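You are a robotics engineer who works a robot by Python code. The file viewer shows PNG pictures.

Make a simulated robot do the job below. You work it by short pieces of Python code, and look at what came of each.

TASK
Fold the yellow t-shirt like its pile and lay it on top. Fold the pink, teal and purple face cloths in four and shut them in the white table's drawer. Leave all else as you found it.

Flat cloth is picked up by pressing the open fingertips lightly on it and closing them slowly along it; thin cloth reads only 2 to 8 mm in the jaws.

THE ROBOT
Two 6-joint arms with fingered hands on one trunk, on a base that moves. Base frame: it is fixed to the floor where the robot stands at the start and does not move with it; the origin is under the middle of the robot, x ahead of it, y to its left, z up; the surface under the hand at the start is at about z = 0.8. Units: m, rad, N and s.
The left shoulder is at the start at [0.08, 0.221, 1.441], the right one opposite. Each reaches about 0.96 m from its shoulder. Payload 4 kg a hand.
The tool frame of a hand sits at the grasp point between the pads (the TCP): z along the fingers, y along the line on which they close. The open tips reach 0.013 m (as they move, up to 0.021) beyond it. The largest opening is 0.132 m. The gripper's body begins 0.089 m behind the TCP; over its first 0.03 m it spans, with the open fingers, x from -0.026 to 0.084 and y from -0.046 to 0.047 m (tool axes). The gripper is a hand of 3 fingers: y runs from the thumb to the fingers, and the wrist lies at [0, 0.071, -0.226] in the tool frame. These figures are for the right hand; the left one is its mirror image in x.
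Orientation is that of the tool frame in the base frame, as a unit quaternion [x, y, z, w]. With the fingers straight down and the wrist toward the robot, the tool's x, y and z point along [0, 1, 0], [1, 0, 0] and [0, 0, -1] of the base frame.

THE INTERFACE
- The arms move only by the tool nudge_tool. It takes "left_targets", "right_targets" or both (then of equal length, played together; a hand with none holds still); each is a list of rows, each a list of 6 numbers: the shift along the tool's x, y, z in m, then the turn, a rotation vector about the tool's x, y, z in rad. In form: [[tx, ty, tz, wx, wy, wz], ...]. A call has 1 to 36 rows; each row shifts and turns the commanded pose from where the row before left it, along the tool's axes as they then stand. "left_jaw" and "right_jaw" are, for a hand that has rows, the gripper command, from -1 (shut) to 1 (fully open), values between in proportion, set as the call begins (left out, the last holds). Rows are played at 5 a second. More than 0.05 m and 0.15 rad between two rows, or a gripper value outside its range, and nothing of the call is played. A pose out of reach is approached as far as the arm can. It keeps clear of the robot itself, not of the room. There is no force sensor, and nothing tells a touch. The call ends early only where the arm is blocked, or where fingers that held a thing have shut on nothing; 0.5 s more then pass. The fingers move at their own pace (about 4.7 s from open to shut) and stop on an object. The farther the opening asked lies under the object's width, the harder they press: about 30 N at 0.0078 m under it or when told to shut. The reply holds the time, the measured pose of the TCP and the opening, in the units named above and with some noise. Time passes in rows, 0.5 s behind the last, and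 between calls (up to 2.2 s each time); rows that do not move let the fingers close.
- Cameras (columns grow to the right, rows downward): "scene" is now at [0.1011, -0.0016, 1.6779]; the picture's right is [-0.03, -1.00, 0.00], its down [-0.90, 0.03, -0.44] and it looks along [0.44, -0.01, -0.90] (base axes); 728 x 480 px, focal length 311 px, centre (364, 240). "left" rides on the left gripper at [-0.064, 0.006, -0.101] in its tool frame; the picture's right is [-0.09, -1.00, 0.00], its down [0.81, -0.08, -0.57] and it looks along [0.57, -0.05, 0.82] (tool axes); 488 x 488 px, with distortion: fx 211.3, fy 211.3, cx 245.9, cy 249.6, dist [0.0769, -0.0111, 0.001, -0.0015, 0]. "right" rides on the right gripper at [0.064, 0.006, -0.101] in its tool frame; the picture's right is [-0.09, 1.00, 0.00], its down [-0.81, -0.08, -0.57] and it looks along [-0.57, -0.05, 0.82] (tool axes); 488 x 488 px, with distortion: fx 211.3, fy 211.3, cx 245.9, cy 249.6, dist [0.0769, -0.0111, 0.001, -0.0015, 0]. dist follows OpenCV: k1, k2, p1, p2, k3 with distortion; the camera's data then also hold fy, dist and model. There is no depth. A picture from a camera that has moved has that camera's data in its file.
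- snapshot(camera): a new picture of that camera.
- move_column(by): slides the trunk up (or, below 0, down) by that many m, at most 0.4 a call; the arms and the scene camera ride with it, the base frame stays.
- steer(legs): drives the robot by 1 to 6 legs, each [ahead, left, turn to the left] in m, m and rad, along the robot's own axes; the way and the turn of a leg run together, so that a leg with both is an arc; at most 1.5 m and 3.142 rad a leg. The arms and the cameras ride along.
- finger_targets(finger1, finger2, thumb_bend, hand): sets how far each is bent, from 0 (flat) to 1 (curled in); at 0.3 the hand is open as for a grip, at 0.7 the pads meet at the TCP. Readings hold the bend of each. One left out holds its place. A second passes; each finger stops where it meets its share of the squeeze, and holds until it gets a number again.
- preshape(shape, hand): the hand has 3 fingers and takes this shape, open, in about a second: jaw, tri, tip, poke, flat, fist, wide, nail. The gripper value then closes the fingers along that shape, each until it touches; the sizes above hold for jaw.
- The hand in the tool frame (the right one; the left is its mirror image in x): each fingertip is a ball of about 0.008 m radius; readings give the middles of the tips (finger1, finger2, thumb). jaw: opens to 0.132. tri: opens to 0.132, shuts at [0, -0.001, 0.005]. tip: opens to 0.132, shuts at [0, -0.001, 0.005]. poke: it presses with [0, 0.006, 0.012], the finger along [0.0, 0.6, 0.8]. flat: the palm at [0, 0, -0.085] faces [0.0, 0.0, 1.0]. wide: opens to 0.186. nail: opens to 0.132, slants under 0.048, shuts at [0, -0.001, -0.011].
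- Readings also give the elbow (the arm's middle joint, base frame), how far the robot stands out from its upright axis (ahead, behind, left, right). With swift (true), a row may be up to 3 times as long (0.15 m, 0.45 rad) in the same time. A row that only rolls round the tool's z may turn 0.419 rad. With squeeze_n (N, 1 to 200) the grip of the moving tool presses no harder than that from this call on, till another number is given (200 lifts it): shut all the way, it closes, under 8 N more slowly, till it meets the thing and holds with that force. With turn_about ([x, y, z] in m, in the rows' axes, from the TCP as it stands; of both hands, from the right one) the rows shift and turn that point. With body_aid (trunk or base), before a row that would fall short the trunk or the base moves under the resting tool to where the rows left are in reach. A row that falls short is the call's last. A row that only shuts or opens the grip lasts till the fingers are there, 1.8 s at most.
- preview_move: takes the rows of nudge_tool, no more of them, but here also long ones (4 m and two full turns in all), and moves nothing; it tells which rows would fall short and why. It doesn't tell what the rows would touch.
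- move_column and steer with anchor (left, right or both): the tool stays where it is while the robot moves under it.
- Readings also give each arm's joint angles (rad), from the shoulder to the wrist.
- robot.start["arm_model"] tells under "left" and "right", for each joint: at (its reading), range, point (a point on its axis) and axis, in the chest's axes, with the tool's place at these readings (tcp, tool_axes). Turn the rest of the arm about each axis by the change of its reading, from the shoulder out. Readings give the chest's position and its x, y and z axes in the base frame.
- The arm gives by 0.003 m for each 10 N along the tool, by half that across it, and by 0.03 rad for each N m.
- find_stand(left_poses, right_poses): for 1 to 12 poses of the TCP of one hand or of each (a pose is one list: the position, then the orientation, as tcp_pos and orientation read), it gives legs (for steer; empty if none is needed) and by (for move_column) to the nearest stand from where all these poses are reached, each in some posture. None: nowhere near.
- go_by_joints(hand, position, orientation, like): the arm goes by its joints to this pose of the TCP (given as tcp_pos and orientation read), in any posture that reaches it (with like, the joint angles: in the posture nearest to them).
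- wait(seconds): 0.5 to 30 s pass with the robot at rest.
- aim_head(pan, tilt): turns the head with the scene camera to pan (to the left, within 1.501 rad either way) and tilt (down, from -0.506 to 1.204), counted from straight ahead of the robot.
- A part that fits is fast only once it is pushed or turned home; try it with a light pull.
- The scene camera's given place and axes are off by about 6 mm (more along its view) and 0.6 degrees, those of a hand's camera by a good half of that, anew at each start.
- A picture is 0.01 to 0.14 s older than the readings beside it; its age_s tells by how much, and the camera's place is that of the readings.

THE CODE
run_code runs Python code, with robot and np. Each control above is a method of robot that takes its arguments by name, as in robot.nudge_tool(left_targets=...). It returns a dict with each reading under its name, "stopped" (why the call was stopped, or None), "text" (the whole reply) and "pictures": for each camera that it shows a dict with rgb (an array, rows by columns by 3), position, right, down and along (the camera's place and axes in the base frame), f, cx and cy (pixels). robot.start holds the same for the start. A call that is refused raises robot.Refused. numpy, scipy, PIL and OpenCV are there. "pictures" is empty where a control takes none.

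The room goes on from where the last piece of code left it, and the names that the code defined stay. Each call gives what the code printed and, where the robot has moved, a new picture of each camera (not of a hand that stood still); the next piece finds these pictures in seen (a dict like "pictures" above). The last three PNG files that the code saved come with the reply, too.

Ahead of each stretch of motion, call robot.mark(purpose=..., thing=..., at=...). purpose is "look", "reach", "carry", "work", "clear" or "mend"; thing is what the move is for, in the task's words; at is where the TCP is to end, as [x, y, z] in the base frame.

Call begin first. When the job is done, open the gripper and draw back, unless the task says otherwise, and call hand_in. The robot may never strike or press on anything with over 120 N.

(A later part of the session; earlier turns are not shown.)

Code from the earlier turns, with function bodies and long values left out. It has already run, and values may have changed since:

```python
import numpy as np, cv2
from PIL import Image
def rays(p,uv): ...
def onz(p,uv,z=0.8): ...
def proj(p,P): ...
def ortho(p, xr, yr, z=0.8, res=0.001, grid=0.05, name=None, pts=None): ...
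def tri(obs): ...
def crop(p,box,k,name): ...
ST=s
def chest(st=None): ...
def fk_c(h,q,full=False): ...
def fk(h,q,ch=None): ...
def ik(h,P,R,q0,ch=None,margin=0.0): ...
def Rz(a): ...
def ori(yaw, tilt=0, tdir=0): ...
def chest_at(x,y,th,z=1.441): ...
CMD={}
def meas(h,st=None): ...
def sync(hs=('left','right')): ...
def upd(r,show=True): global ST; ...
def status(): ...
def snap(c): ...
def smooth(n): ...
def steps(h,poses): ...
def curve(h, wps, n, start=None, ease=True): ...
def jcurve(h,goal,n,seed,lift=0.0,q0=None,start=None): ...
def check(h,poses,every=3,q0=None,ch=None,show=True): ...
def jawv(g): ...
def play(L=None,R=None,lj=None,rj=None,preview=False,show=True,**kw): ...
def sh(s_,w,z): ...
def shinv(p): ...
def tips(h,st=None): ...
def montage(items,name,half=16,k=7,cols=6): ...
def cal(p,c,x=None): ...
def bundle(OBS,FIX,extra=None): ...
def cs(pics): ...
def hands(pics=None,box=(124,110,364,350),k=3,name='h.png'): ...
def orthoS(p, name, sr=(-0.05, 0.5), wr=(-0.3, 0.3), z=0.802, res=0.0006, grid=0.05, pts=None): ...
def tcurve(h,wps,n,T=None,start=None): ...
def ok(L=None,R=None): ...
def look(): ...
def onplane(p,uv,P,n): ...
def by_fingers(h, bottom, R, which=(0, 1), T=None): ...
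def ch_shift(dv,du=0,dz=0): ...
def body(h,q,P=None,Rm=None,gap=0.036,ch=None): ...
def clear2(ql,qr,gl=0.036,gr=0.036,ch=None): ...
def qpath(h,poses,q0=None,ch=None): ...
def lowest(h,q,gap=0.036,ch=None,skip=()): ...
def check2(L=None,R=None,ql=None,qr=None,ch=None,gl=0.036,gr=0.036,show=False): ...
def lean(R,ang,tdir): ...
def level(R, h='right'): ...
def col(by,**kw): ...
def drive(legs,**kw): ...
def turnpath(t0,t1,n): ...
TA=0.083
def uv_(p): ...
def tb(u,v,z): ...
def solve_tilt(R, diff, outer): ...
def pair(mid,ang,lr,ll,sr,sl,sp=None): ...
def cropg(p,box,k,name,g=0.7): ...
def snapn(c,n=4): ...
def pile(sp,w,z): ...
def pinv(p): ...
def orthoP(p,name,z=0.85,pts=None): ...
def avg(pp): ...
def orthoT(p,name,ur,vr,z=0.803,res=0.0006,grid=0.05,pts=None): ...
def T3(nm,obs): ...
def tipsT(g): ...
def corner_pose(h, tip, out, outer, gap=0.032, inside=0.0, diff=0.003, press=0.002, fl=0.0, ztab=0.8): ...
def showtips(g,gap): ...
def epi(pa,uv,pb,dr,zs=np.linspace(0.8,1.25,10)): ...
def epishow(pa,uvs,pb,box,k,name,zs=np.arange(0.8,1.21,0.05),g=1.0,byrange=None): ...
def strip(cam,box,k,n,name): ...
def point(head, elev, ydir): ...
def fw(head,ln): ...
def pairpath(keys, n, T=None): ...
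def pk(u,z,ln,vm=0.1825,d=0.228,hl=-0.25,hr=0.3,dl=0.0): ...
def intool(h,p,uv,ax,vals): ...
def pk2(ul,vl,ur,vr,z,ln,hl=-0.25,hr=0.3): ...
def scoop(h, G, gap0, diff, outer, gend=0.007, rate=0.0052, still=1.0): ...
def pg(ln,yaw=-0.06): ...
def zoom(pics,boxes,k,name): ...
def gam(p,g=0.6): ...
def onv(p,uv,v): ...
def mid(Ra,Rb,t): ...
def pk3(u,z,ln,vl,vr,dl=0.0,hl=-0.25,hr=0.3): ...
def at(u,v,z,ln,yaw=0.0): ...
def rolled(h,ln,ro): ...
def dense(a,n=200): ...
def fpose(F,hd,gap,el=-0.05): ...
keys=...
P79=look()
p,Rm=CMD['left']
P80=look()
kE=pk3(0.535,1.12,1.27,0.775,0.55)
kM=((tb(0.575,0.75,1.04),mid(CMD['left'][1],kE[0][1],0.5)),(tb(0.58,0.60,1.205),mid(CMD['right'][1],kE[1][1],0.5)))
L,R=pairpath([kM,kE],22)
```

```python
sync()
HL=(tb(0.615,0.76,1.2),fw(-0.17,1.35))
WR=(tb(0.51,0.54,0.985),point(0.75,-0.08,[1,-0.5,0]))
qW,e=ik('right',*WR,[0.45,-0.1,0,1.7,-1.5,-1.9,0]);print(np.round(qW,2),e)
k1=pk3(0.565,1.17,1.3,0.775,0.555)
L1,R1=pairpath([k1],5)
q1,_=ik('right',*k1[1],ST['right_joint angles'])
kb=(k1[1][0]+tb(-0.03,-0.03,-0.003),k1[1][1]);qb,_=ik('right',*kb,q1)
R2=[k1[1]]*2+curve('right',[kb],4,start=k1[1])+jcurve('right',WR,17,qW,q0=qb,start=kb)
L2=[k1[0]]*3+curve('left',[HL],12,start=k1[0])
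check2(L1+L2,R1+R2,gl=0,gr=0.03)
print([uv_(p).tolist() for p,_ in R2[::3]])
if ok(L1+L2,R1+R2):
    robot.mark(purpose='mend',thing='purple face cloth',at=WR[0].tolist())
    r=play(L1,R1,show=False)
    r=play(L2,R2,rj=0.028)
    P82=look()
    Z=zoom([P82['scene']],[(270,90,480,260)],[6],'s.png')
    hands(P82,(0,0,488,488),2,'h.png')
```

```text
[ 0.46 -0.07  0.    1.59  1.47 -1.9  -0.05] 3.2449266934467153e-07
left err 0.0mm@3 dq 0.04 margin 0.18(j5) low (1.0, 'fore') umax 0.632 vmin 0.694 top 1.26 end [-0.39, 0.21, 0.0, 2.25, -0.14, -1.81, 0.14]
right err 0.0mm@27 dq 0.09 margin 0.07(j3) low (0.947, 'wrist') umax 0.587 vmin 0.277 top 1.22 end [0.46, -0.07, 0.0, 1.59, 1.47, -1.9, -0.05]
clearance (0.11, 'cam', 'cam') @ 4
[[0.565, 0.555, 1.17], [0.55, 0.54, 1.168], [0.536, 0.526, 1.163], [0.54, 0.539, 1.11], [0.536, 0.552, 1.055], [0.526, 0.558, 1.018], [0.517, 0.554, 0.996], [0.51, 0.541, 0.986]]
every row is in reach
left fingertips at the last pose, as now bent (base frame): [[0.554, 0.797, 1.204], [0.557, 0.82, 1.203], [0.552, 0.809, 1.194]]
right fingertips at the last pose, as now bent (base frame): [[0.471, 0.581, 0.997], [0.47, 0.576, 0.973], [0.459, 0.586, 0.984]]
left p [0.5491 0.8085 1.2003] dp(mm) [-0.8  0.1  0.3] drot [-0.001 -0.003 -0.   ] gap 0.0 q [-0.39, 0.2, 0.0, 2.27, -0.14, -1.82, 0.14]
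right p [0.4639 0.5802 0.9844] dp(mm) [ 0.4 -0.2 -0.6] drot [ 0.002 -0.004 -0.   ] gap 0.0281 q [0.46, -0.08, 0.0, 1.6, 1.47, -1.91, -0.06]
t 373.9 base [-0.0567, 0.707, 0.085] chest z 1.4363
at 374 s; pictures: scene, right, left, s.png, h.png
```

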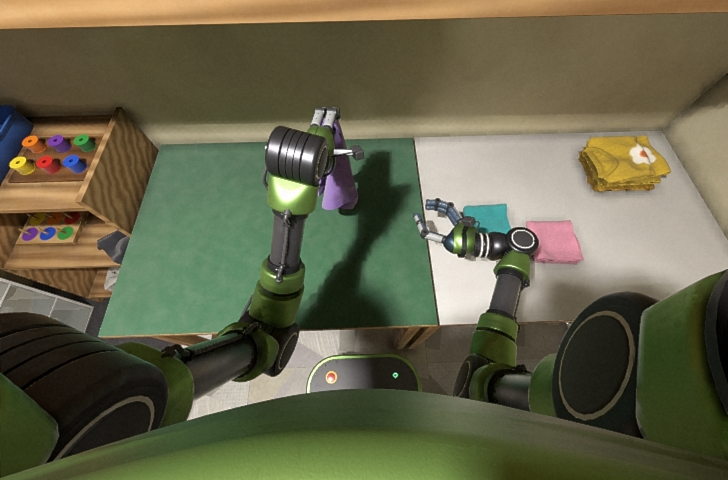

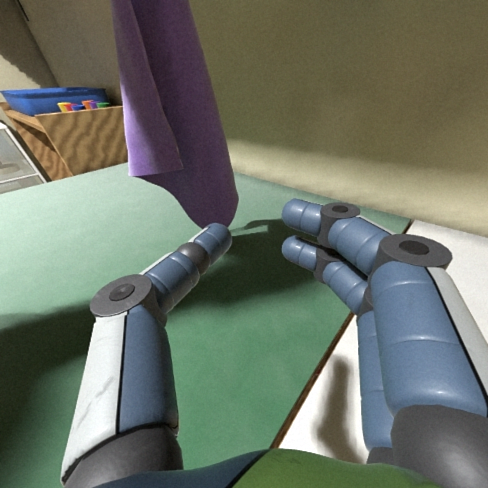

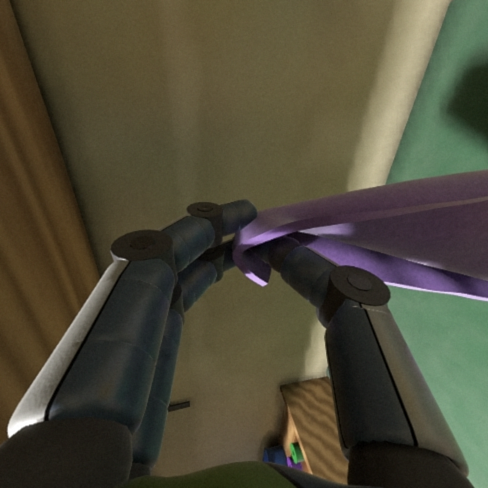

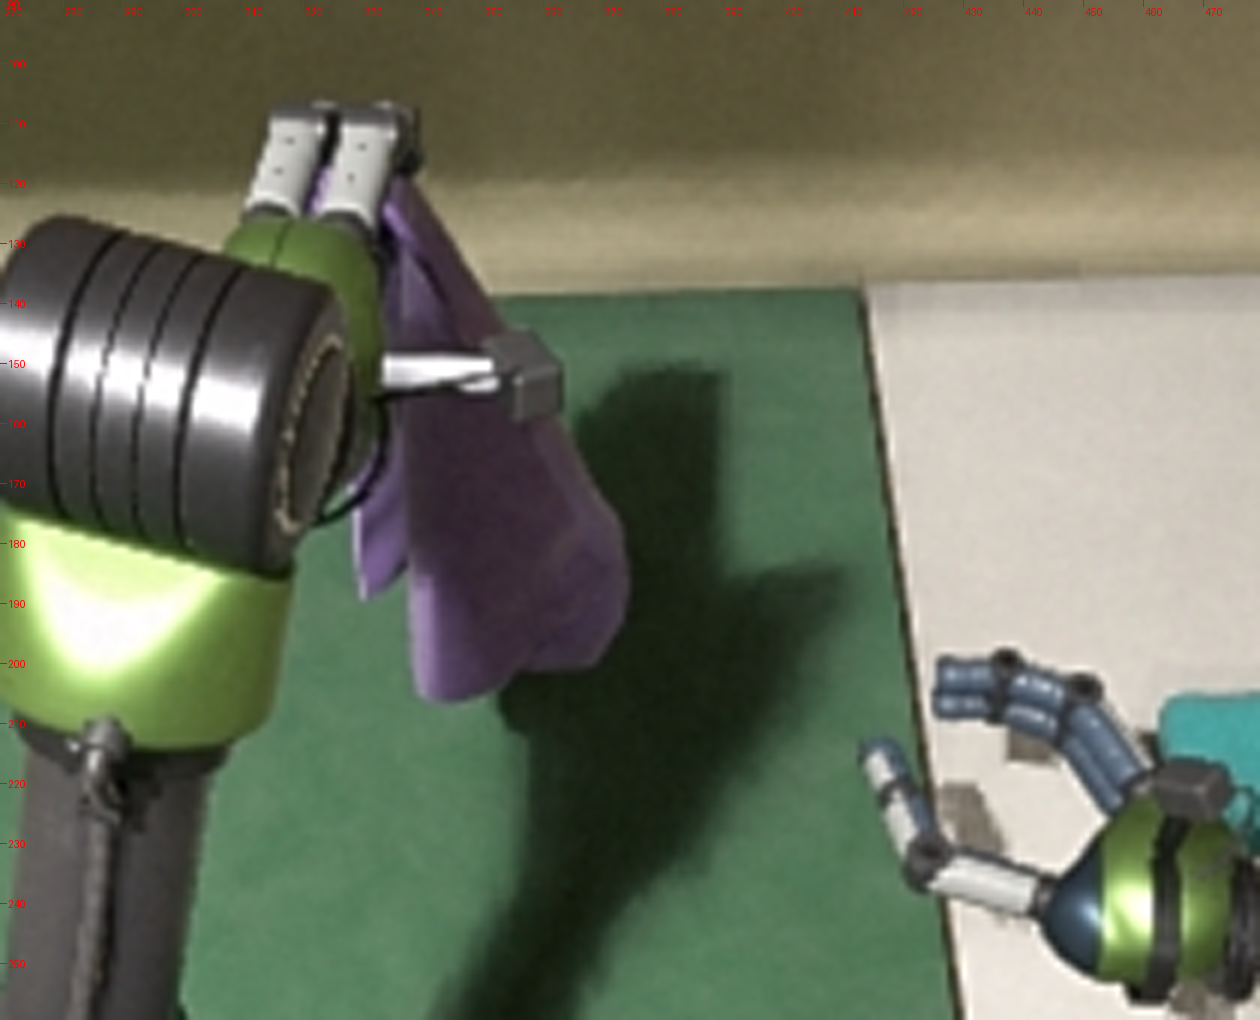

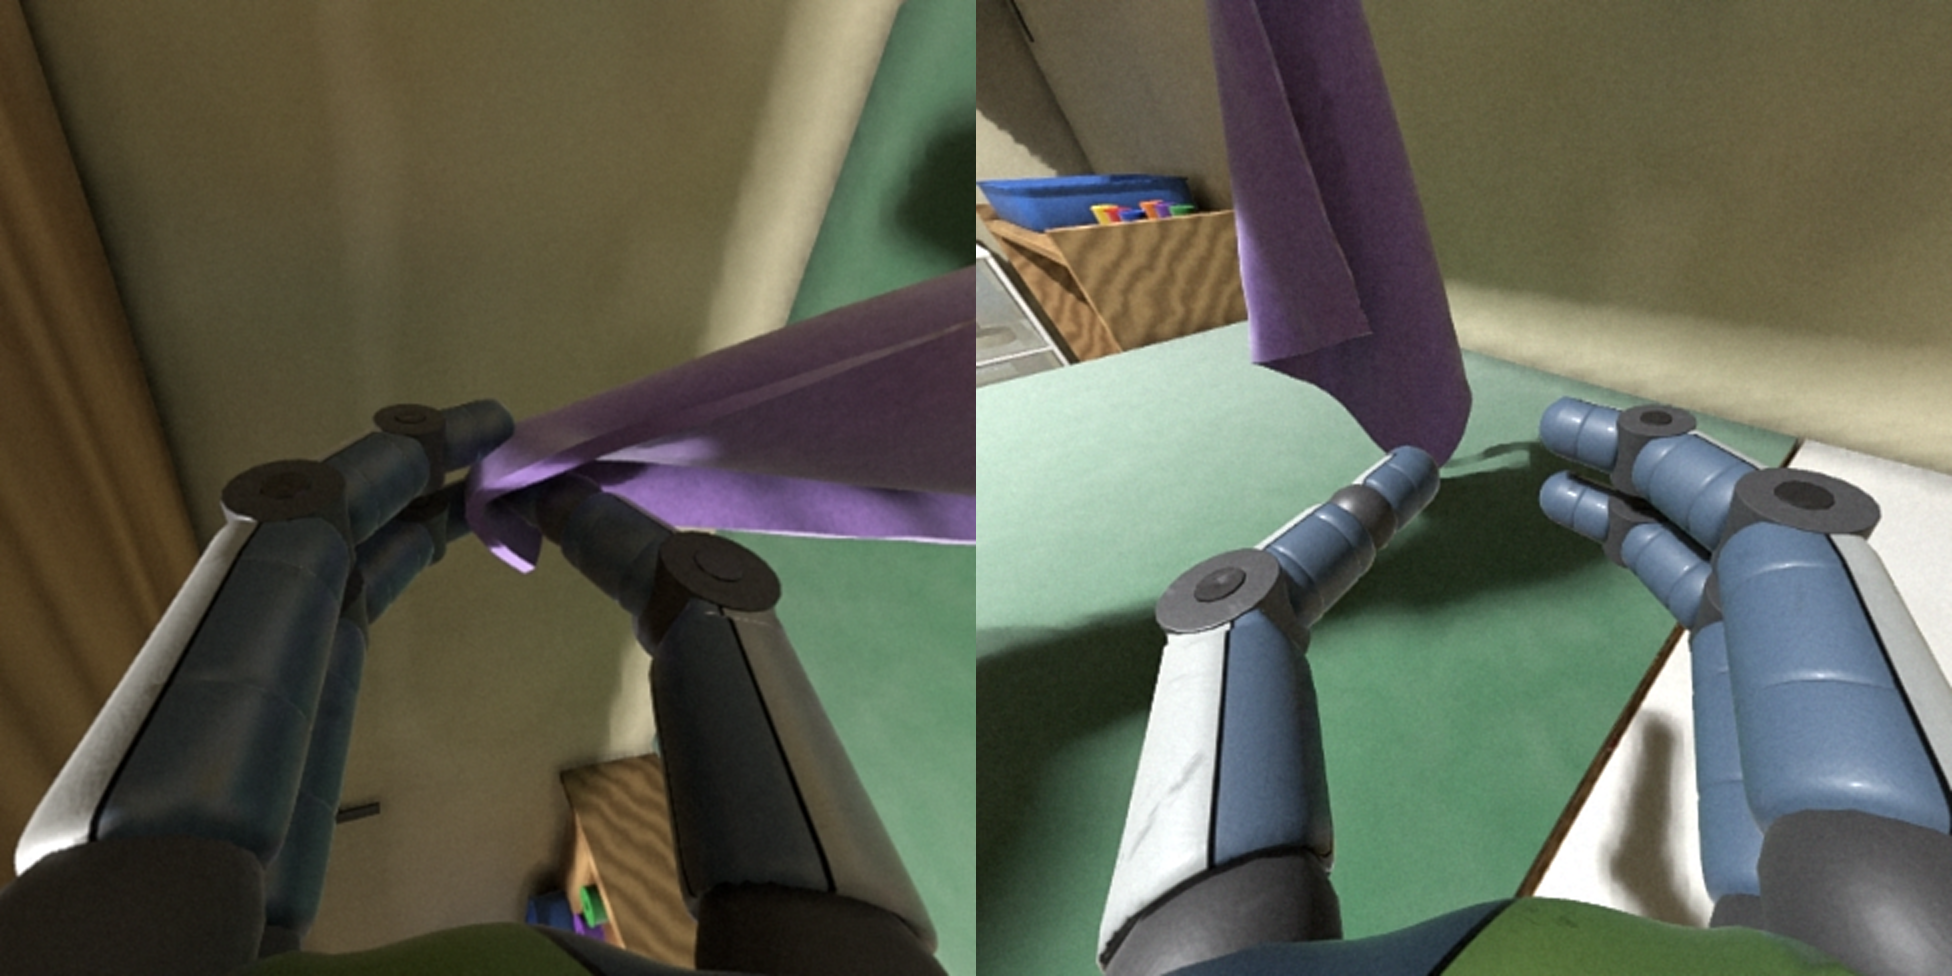

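```python
upd(robot.wait(seconds=3.0),False)
P83=look()
Z=zoom([gam(P83['scene'],0.7),gam(P83['right'],0.6)],[(300,120,390,220),(90,40,290,260)],[10,4],'h.png')
```

```text
at 380 s; pictures: scene, h.png
```

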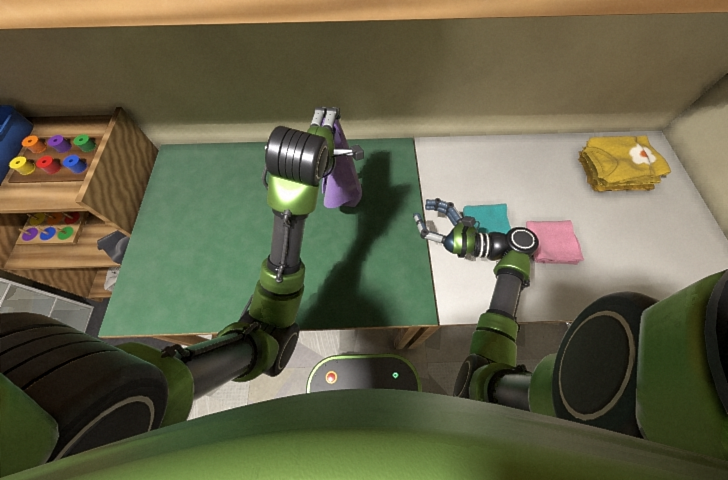

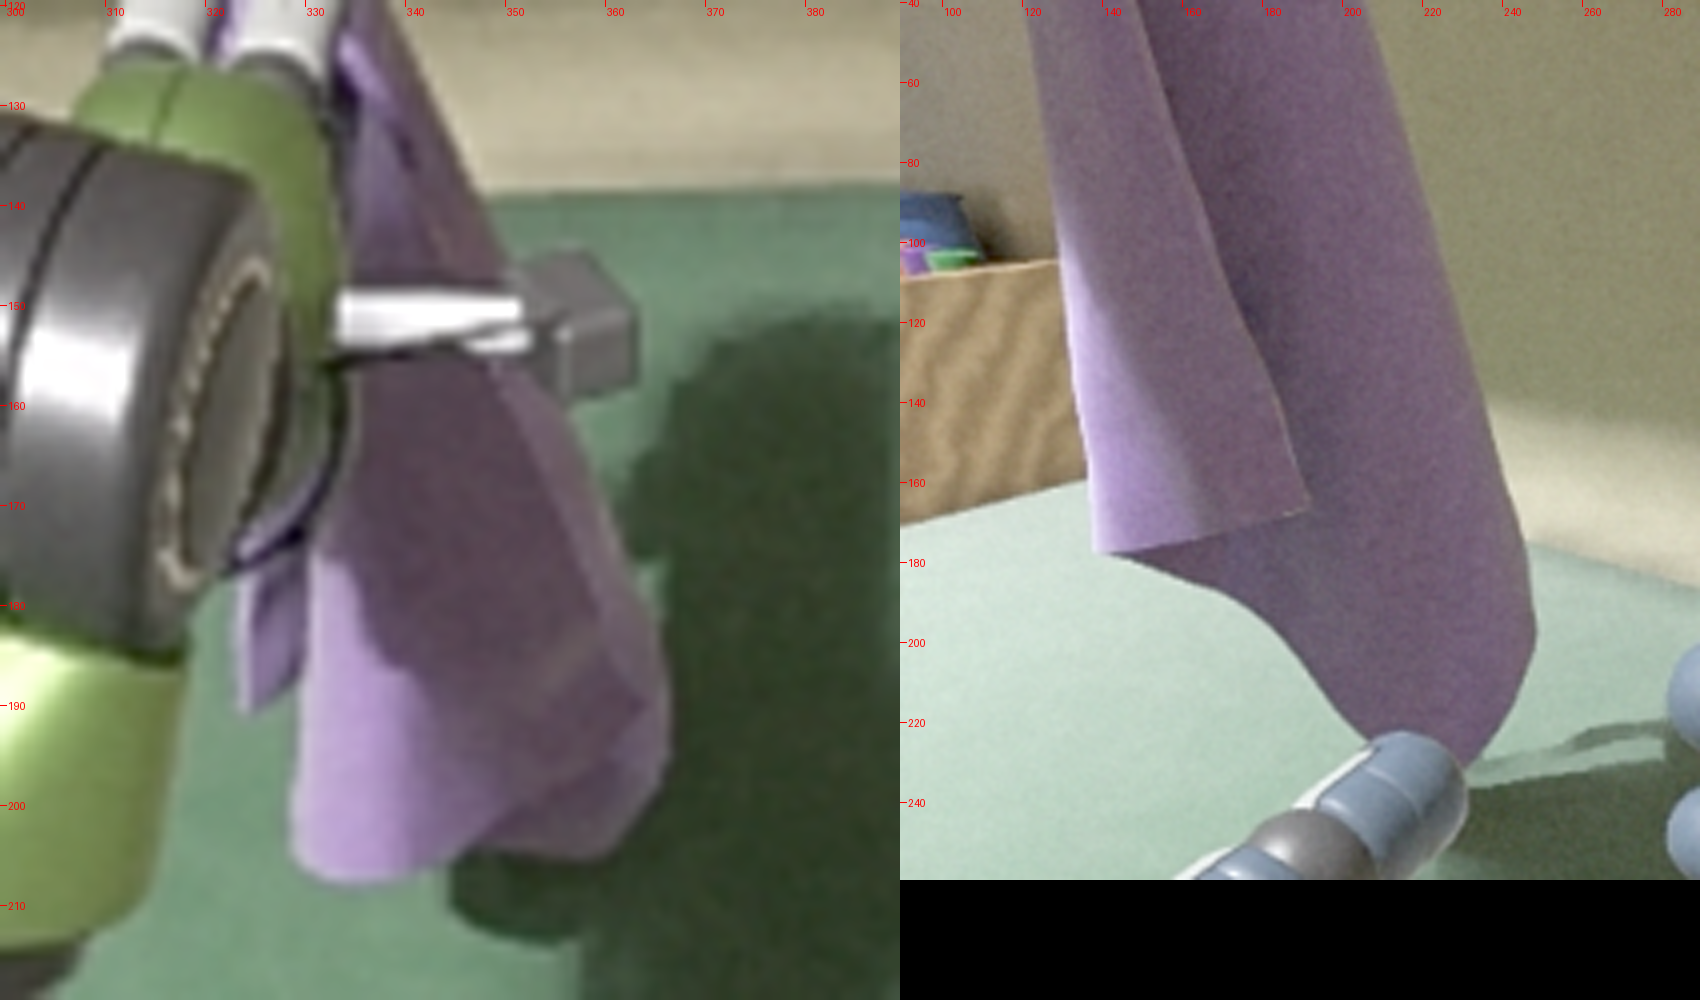

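```python
P84=look()
Z=zoom([gam(P84['scene'],0.7),gam(P84['right'],0.6)],[(300,120,390,220),(90,40,290,260)],[10,4],'h.png')
cropg(P84['left'],(200,120,488,340),4,'s.png',0.6)
```

```text
at 382 s; pictures: h.png, s.png
```

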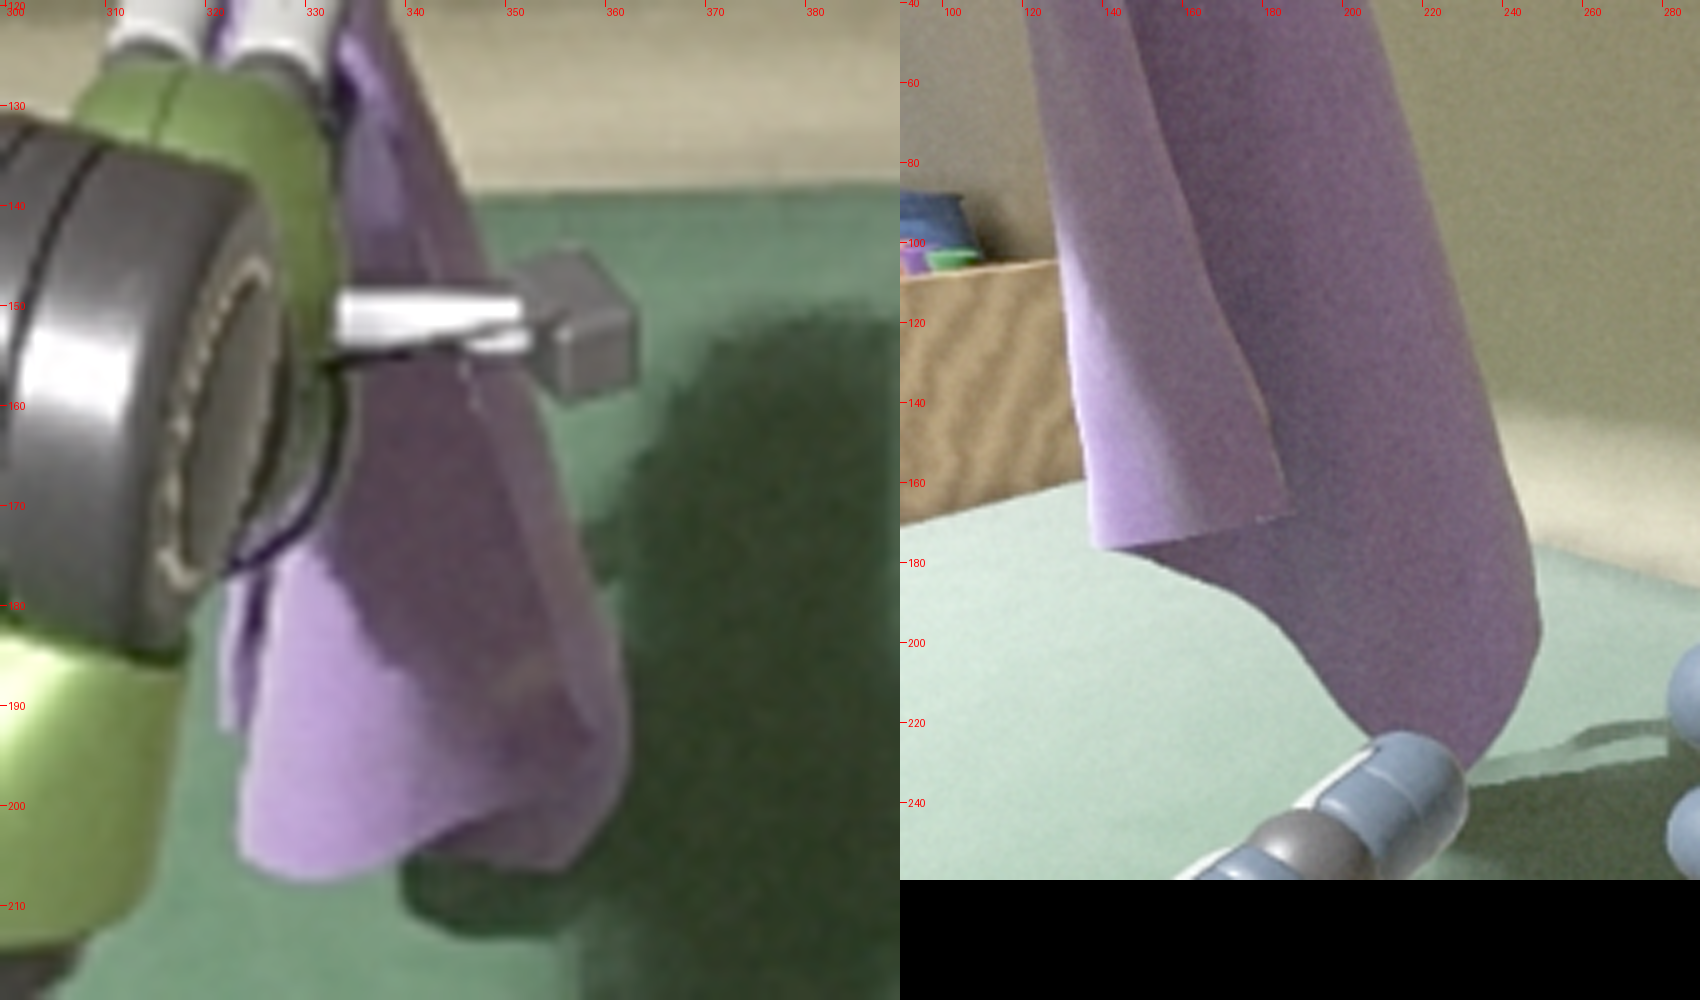

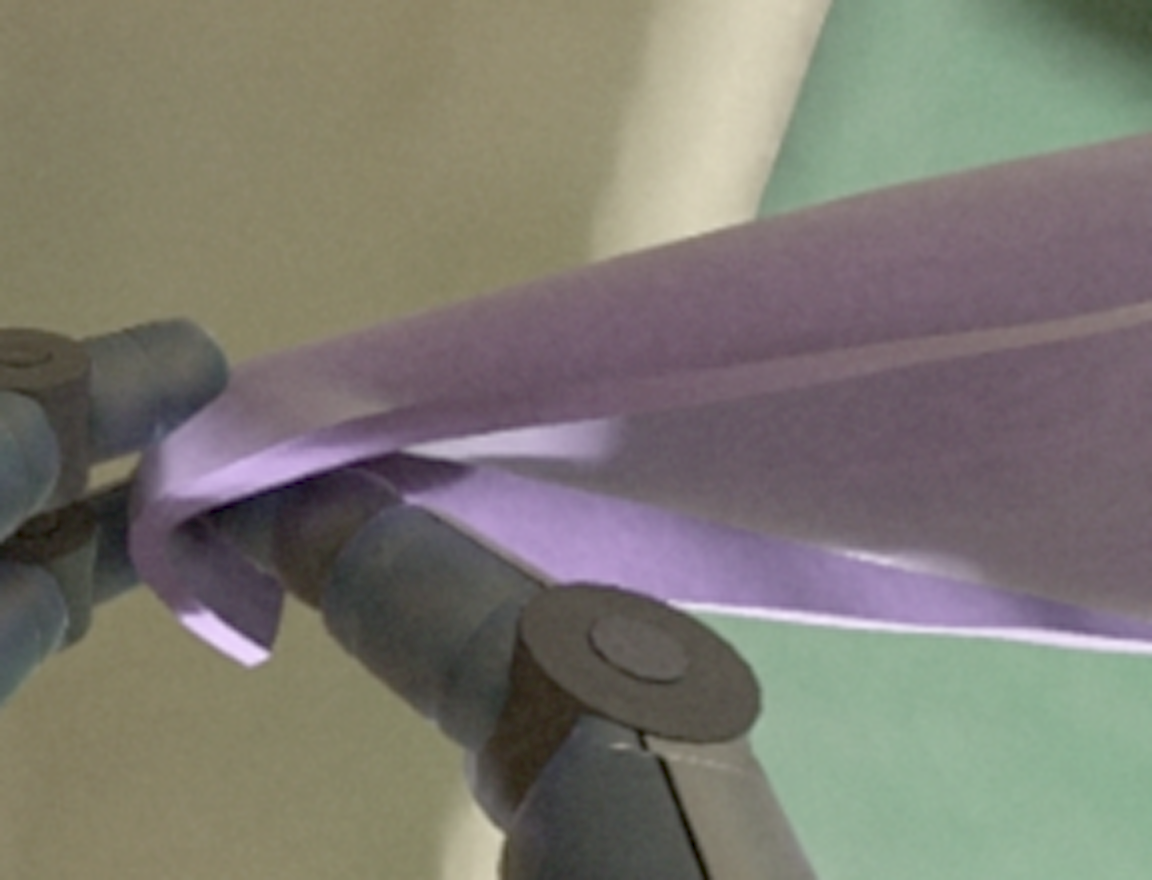

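```python
Xd=T3('D',[(P84['scene'],(358.5,193.5)),(P84['right'],(188.5,168))])
Xd=T3('D',[(P83['scene'],(364,189.5)),(P83['right'],(191.5,167))])
Xn=T3('near cone',[(P84['scene'],(327,206)),(P84['right'],(138,176))])
Xb=T3('bottom',[(P84['scene'],(356,206)),(P84['right'],(222,242))])
for hd in (1.1,1.2,1.3):
    q,e=ik('right',tb(0.59,0.70,0.925),point(hd,-0.08,[1,-0.3,0]),ST['right_joint angles']);print(hd,np.round(q,2),round(e,4))
sync(('left',))
k=(tb(0.615,0.745,1.158),fw(-0.95,1.35))
L=curve('left',[(tb(0.615,0.75,1.185),fw(-0.8,1.35)),k],13);check2(L,None,gl=0,gr=0.028)
if ok(L):
    robot.mark(purpose='mend',thing='purple face cloth',at=k[0].tolist())
    r=play(L,None)
    P85=look()
    Z=zoom([gam(P85['scene'],0.7),gam(P85['right'],0.6)],[(300,130,390,230),(90,60,290,280)],[10,4],'h.png')
```

```text
D [0.58  0.707 0.973] [[0.0, -0.0], [-0.1, 0.1]]
D [0.581 0.693 0.98 ] [[-0.5, 1.9], [3.2, -3.5]]
near cone [0.553 0.794 0.953] [[-0.0, 0.5], [0.6, -0.7]]
bottom [0.621 0.716 0.837] [[-0.1, 1.4], [1.6, -1.9]]
1.1 [ 0.05  0.35  0.    0.87  1.4  -1.81 -0.34] 0.0
1.2 [ 0.05  0.45  0.    0.71  1.35 -1.89 -0.41] 0.0
1.3 [ 0.05  0.6   0.    0.44  1.26 -1.95 -0.55] 0.0
left err 0.0mm@12 dq 0.08 margin 0.18(j5) low (1.017, 'fore') umax 0.637 vmin 0.695 top 1.26 end [-0.05, 0.25, 0.0, 2.02, 0.51, -1.8, -0.66]
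clearance (0.258, 'tip', 'tip') @ 12
every row is in reach
left fingertips at the last pose, as now bent (base frame): [[0.546, 0.782, 1.162], [0.565, 0.797, 1.16], [0.553, 0.792, 1.152]]
left p [0.551  0.7945 1.158 ] dp(mm) [-0.1  1.1  0. ] drot [0.002 0.002 0.004] gap 0.0 q [-0.05, 0.25, 0.0, 2.04, 0.51, -1.81, -0.65]
right p [0.4639 0.5805 0.9845] dp(mm) [ 0.4  0.1 -0.5] drot [ 0.002 -0.004 -0.   ] gap 0.0281 q [0.46, -0.08, 0.0, 1.61, 1.47, -1.91, -0.06]
t 387.7 base [-0.0567, 0.707, 0.085] chest z 1.4363
at 388 s; pictures: scene, left, h.png
```

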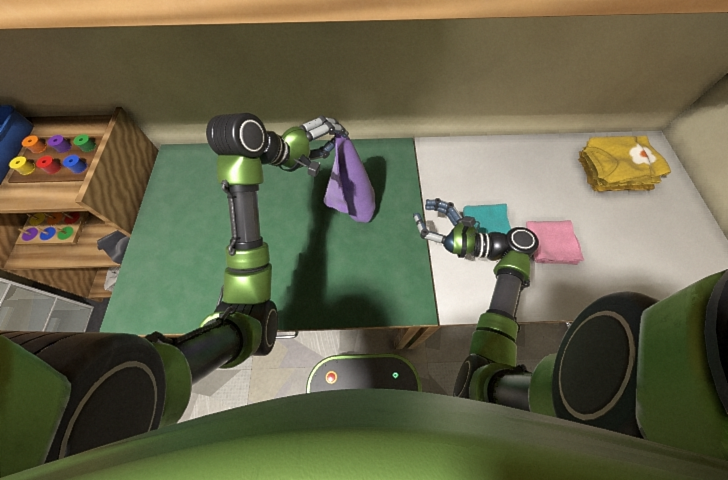

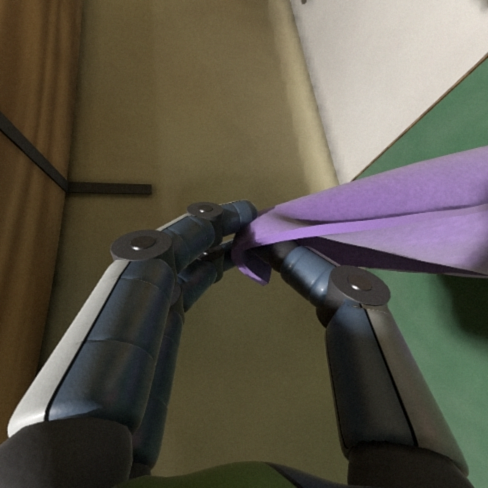

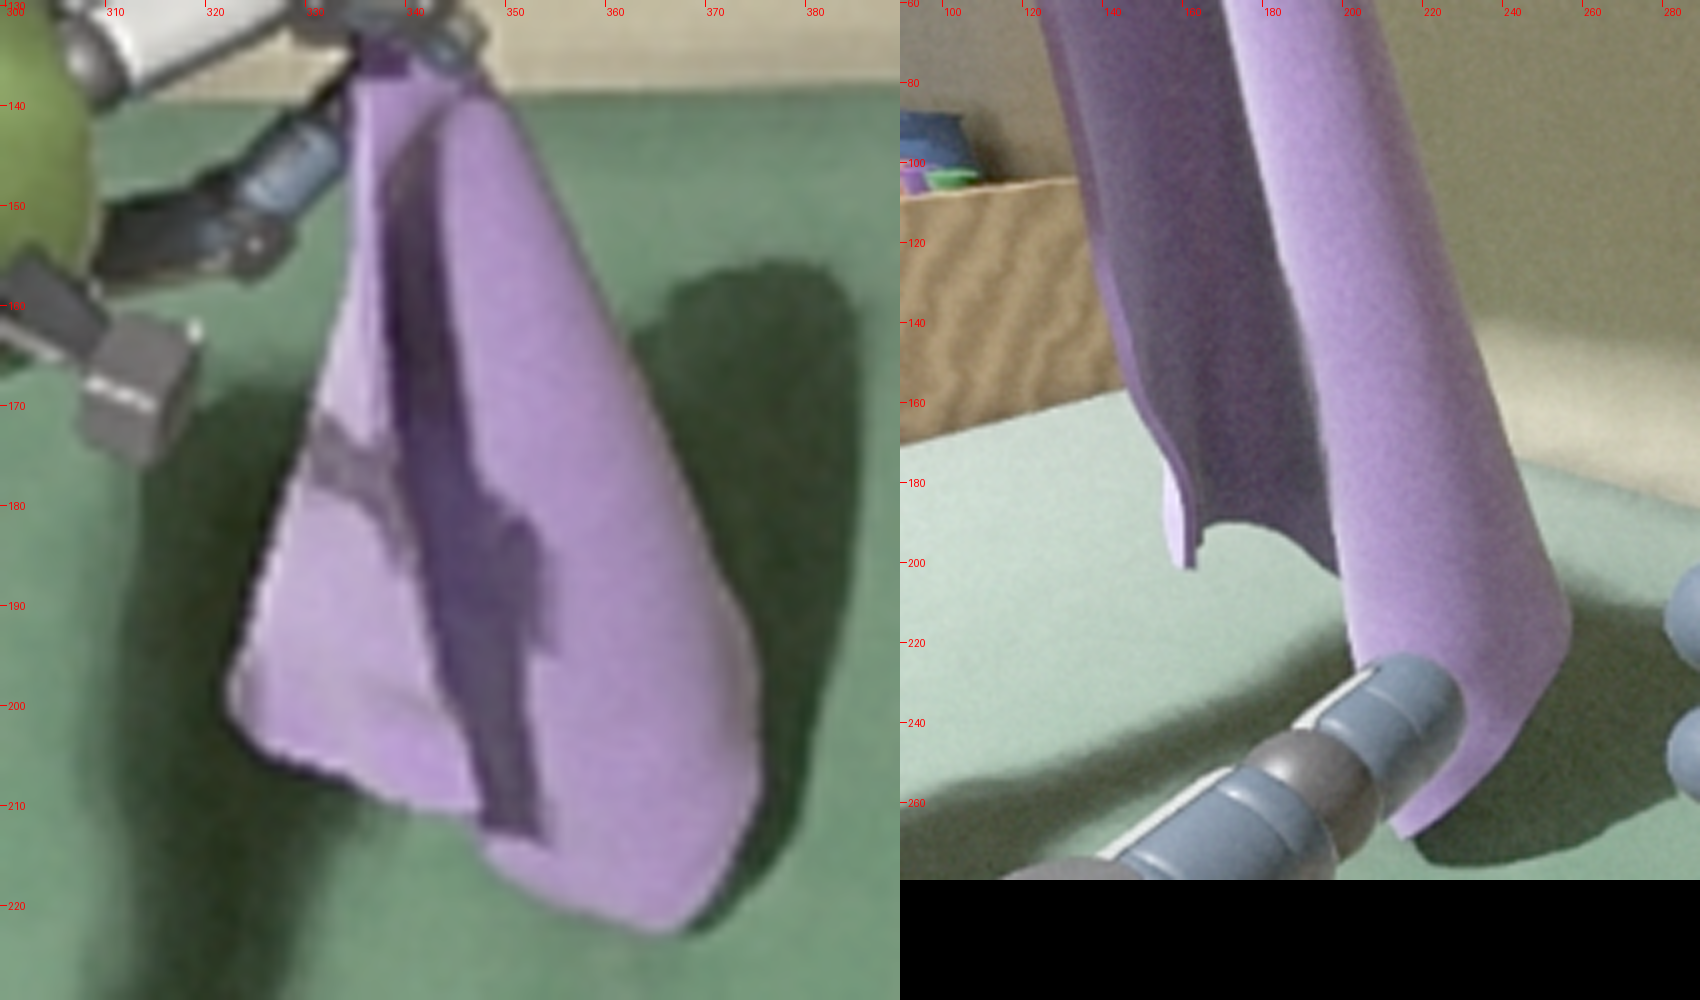

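```python
import inspect
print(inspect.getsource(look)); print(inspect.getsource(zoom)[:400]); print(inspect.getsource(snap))
P86=look()
print(P86.keys())
status()
```

```text
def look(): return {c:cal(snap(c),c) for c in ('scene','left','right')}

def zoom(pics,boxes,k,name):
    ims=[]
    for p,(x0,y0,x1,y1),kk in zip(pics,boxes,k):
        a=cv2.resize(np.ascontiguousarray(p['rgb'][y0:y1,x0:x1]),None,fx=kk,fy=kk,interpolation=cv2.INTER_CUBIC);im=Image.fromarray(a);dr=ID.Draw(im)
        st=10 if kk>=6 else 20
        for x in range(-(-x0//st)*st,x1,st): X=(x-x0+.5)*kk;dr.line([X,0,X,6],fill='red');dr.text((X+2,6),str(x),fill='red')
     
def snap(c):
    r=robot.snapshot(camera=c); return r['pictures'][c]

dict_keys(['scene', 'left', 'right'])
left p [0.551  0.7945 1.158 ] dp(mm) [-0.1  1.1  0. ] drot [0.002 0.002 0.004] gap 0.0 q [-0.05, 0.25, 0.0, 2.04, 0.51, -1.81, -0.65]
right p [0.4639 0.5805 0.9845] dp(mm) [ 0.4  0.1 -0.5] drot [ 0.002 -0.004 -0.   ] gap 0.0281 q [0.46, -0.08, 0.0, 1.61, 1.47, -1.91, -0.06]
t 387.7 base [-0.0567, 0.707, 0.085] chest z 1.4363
at 391 s; pictures: none, as the robot has not moved
```

```python
Z=zoom([P86['scene'],P86['right']],[(300,100,420,260),(100,120,260,300)],[5,5],'z.png')
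Image.fromarray(P86['scene']['rgb']).save('s.png');Image.fromarray(P86['right']['rgb']).resize((976,976)).save('r.png')
```

```text
at 391 s; pictures: z.png, s.png, r.png
```

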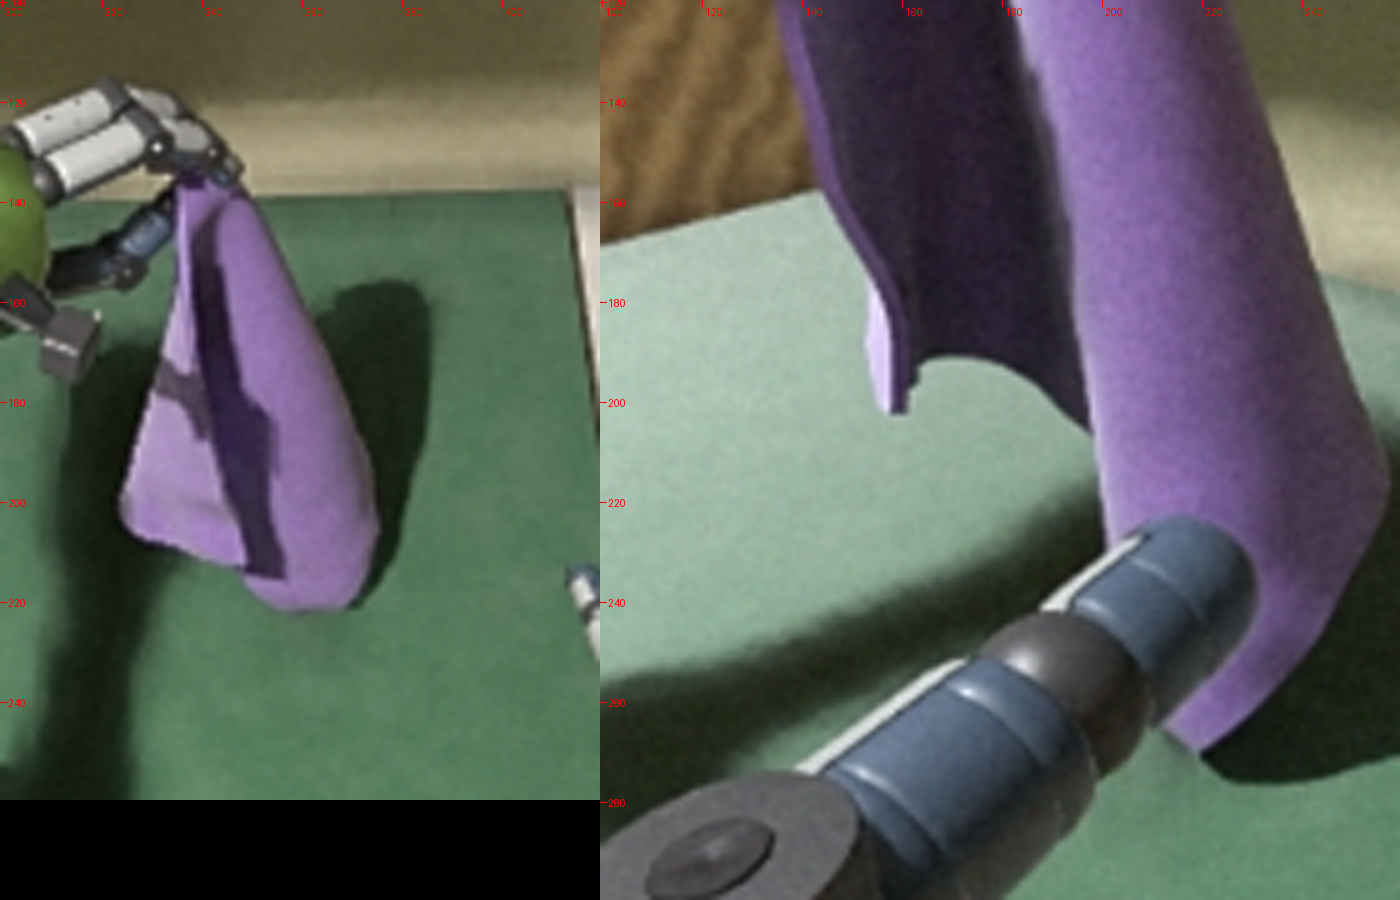

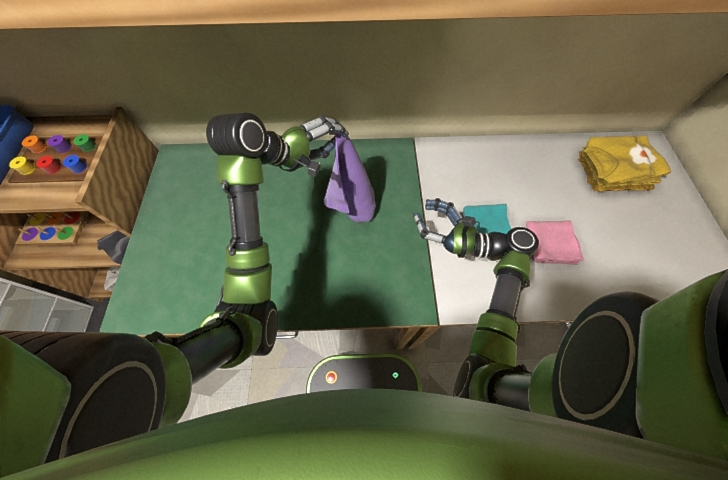

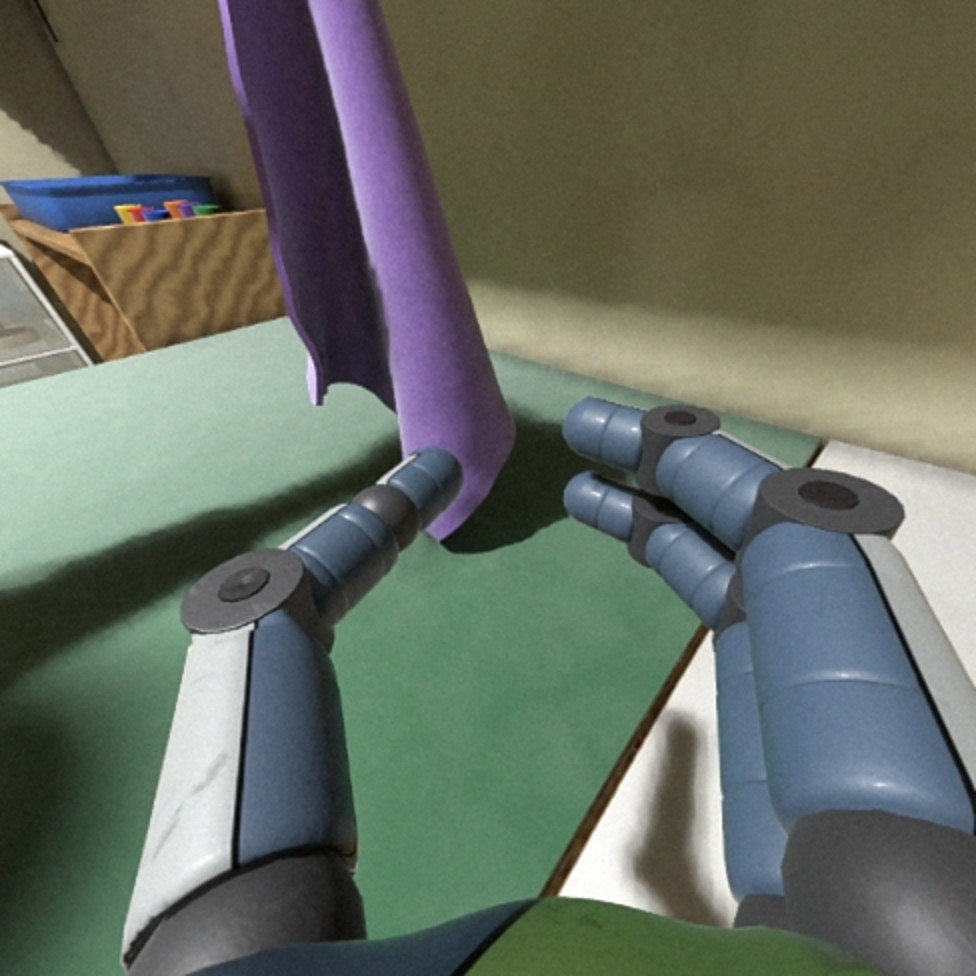

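```python
D=T3('D',[Z(244,565),Z(899,412)])
print('dist to left tcp',np.linalg.norm(D-meas('left')[0]))
# epipolar matching of the free edge
edgeR=[Z(*p) for p in [(899,412),(898,370),(897,310),(875,262),(845,215),(828,170),(812,100),(795,30)]]
edgeS=np.array([Z(*p)[1] for p in [(244,565),(236,530),(226,490),(213,450),(205,410),(198,360),(194,300),(193,240),(195,200)]])
def dens(a,n=400):
    t=np.r_[0,np.cumsum(np.linalg.norm(np.diff(a,axis=0),axis=1))];s=np.linspace(0,t[-1],n);return np.c_[np.interp(s,t,a[:,0]),np.interp(s,t,a[:,1])]
ES=dens(edgeS)
for o in edgeR:
    best=min((sum(np.abs(e).sum() for e in tri([o,(P86['scene'],s)])[1]),i) for i,s in enumerate(ES))
    X,e=tri([o,(P86['scene'],ES[best[1]])]);print(np.round(uv_(X),3),best[0],ES[best[1]].round(1))
print('bottom edge')
botS=dens(np.array([Z(*p)[1] for p in [(244,565),(200,558),(165,545),(135,538),(122,510),(125,480)]]))
for o in [Z(*p) for p in [(885,408),(872,375),(866,345),(912,385),(920,365),(950,355)]]:
    best=min((sum(np.abs(e).sum() for e in tri([o,(P86['scene'],s)])[1]),i) for i,s in enumerate(botS))
    X,e=tri([o,(P86['scene'],botS[best[1]])]);print(np.round(uv_(X),3),best[0],botS[best[1]].round(1))
print(uv_(np.array(P86['right']['position'])))
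```

```text
D [0.544 0.737 0.934] [[0.0, -0.1], [-0.1, 0.1]]
dist to left tcp 0.23480329213212167
[0.545 0.737 0.934] 0.0 [348.3 212.3]
[0.549 0.738 0.944] 0.0 [347.6 209.2]
[0.555 0.74  0.957] 0.0 [346.5 204.9]
[0.554 0.741 0.969] 0.2 [346.1 202.9]
[0.551 0.742 0.98 ] 0.2 [345.7 201.5]
[0.551 0.743 0.99 ] 0.0 [345.2 199.3]
[0.554 0.745 1.003] 0.1 [344.1 195.6]
[0.557 0.747 1.016] 0.0 [342.9 191.9]
bottom edge
[0.542 0.737 0.937] 0.8 [348.3 212.5]
[0.553 0.767 0.933] 0.0 [337.3 210.3]
[0.566 0.796 0.93 ] 0.0 [327.4 207.3]
[0.574 0.793 0.915] 0.0 [328.9 207.7]
[0.583 0.803 0.915] 0.0 [325.5 205. ]
[0.596 0.808 0.913] 0.0 [324.  201.6]
[0.441 0.476 1.056]
at 391 s; pictures: none, as the robot has not moved
```

```python
hd=0.98
Rg=point(hd,-0.08,[np.sin(hd),-np.cos(hd),0])
tipP=tb(0.558,0.755,0.954)
G=(tipP-Rg@np.array([0,0,0.0045]),Rg)
zdir=Rz(TA)@np.array([np.cos(1.1),np.sin(1.1),0])
pre=(G[0]-0.055*zdir+[0,0,0.003],Rg)
R=curve('right',[pre,G],16)
check2(None,R,gl=0.0,gr=0.028)
print(np.round([uv_(r[0]) for r in R],3))
```

```text
right err 0.0mm@15 dq 0.05 margin 0.11(j5) low (0.914, 'wrist') umax 0.585 vmin 0.280 top 0.98 end [-0.09, 0.11, 0.0, 1.29, 1.51, -1.58, -0.12]
clearance (0.147, 'finger', 'cam') @ 15
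[[0.51  0.543 0.984]
 [0.511 0.552 0.982]
 [0.512 0.566 0.979]
 [0.514 0.583 0.975]
 [0.516 0.6   0.972]
 [0.518 0.617 0.969]
 [0.52  0.633 0.966]
 [0.522 0.65  0.963]
 [0.525 0.666 0.961]
 [0.527 0.682 0.959]
 [0.53  0.698 0.958]
 [0.534 0.714 0.956]
 [0.542 0.729 0.955]
 [0.549 0.741 0.955]
 [0.554 0.749 0.954]
 [0.556 0.751 0.954]]
at 391 s; pictures: none, as the robot has not moved
```

```python
robot.mark(purpose='reach',thing='purple face cloth',at=G[0].tolist())
play(None,R)
P87=look()
Z=zoom([P87['scene'],P87['right']],[(300,140,420,260),(150,150,350,330)],[6,4],'z.png')
```

```text
left p [0.5509 0.795  1.1578] dp(mm) [-0.2  1.6 -0.2] drot [0.003 0.004 0.006] gap 0.0 q [-0.05, 0.24, 0.0, 2.04, 0.51, -1.81, -0.65]
right p [0.4921 0.7957 0.9552] dp(mm) [0.8 1.  0.8] drot [ 0.004 -0.002  0.001] gap 0.0281 q [-0.09, 0.1, 0.0, 1.3, 1.51, -1.58, -0.12]
t 394.3 base [-0.0567, 0.707, 0.085] chest z 1.4363
at 394 s; pictures: scene, right, z.png
```

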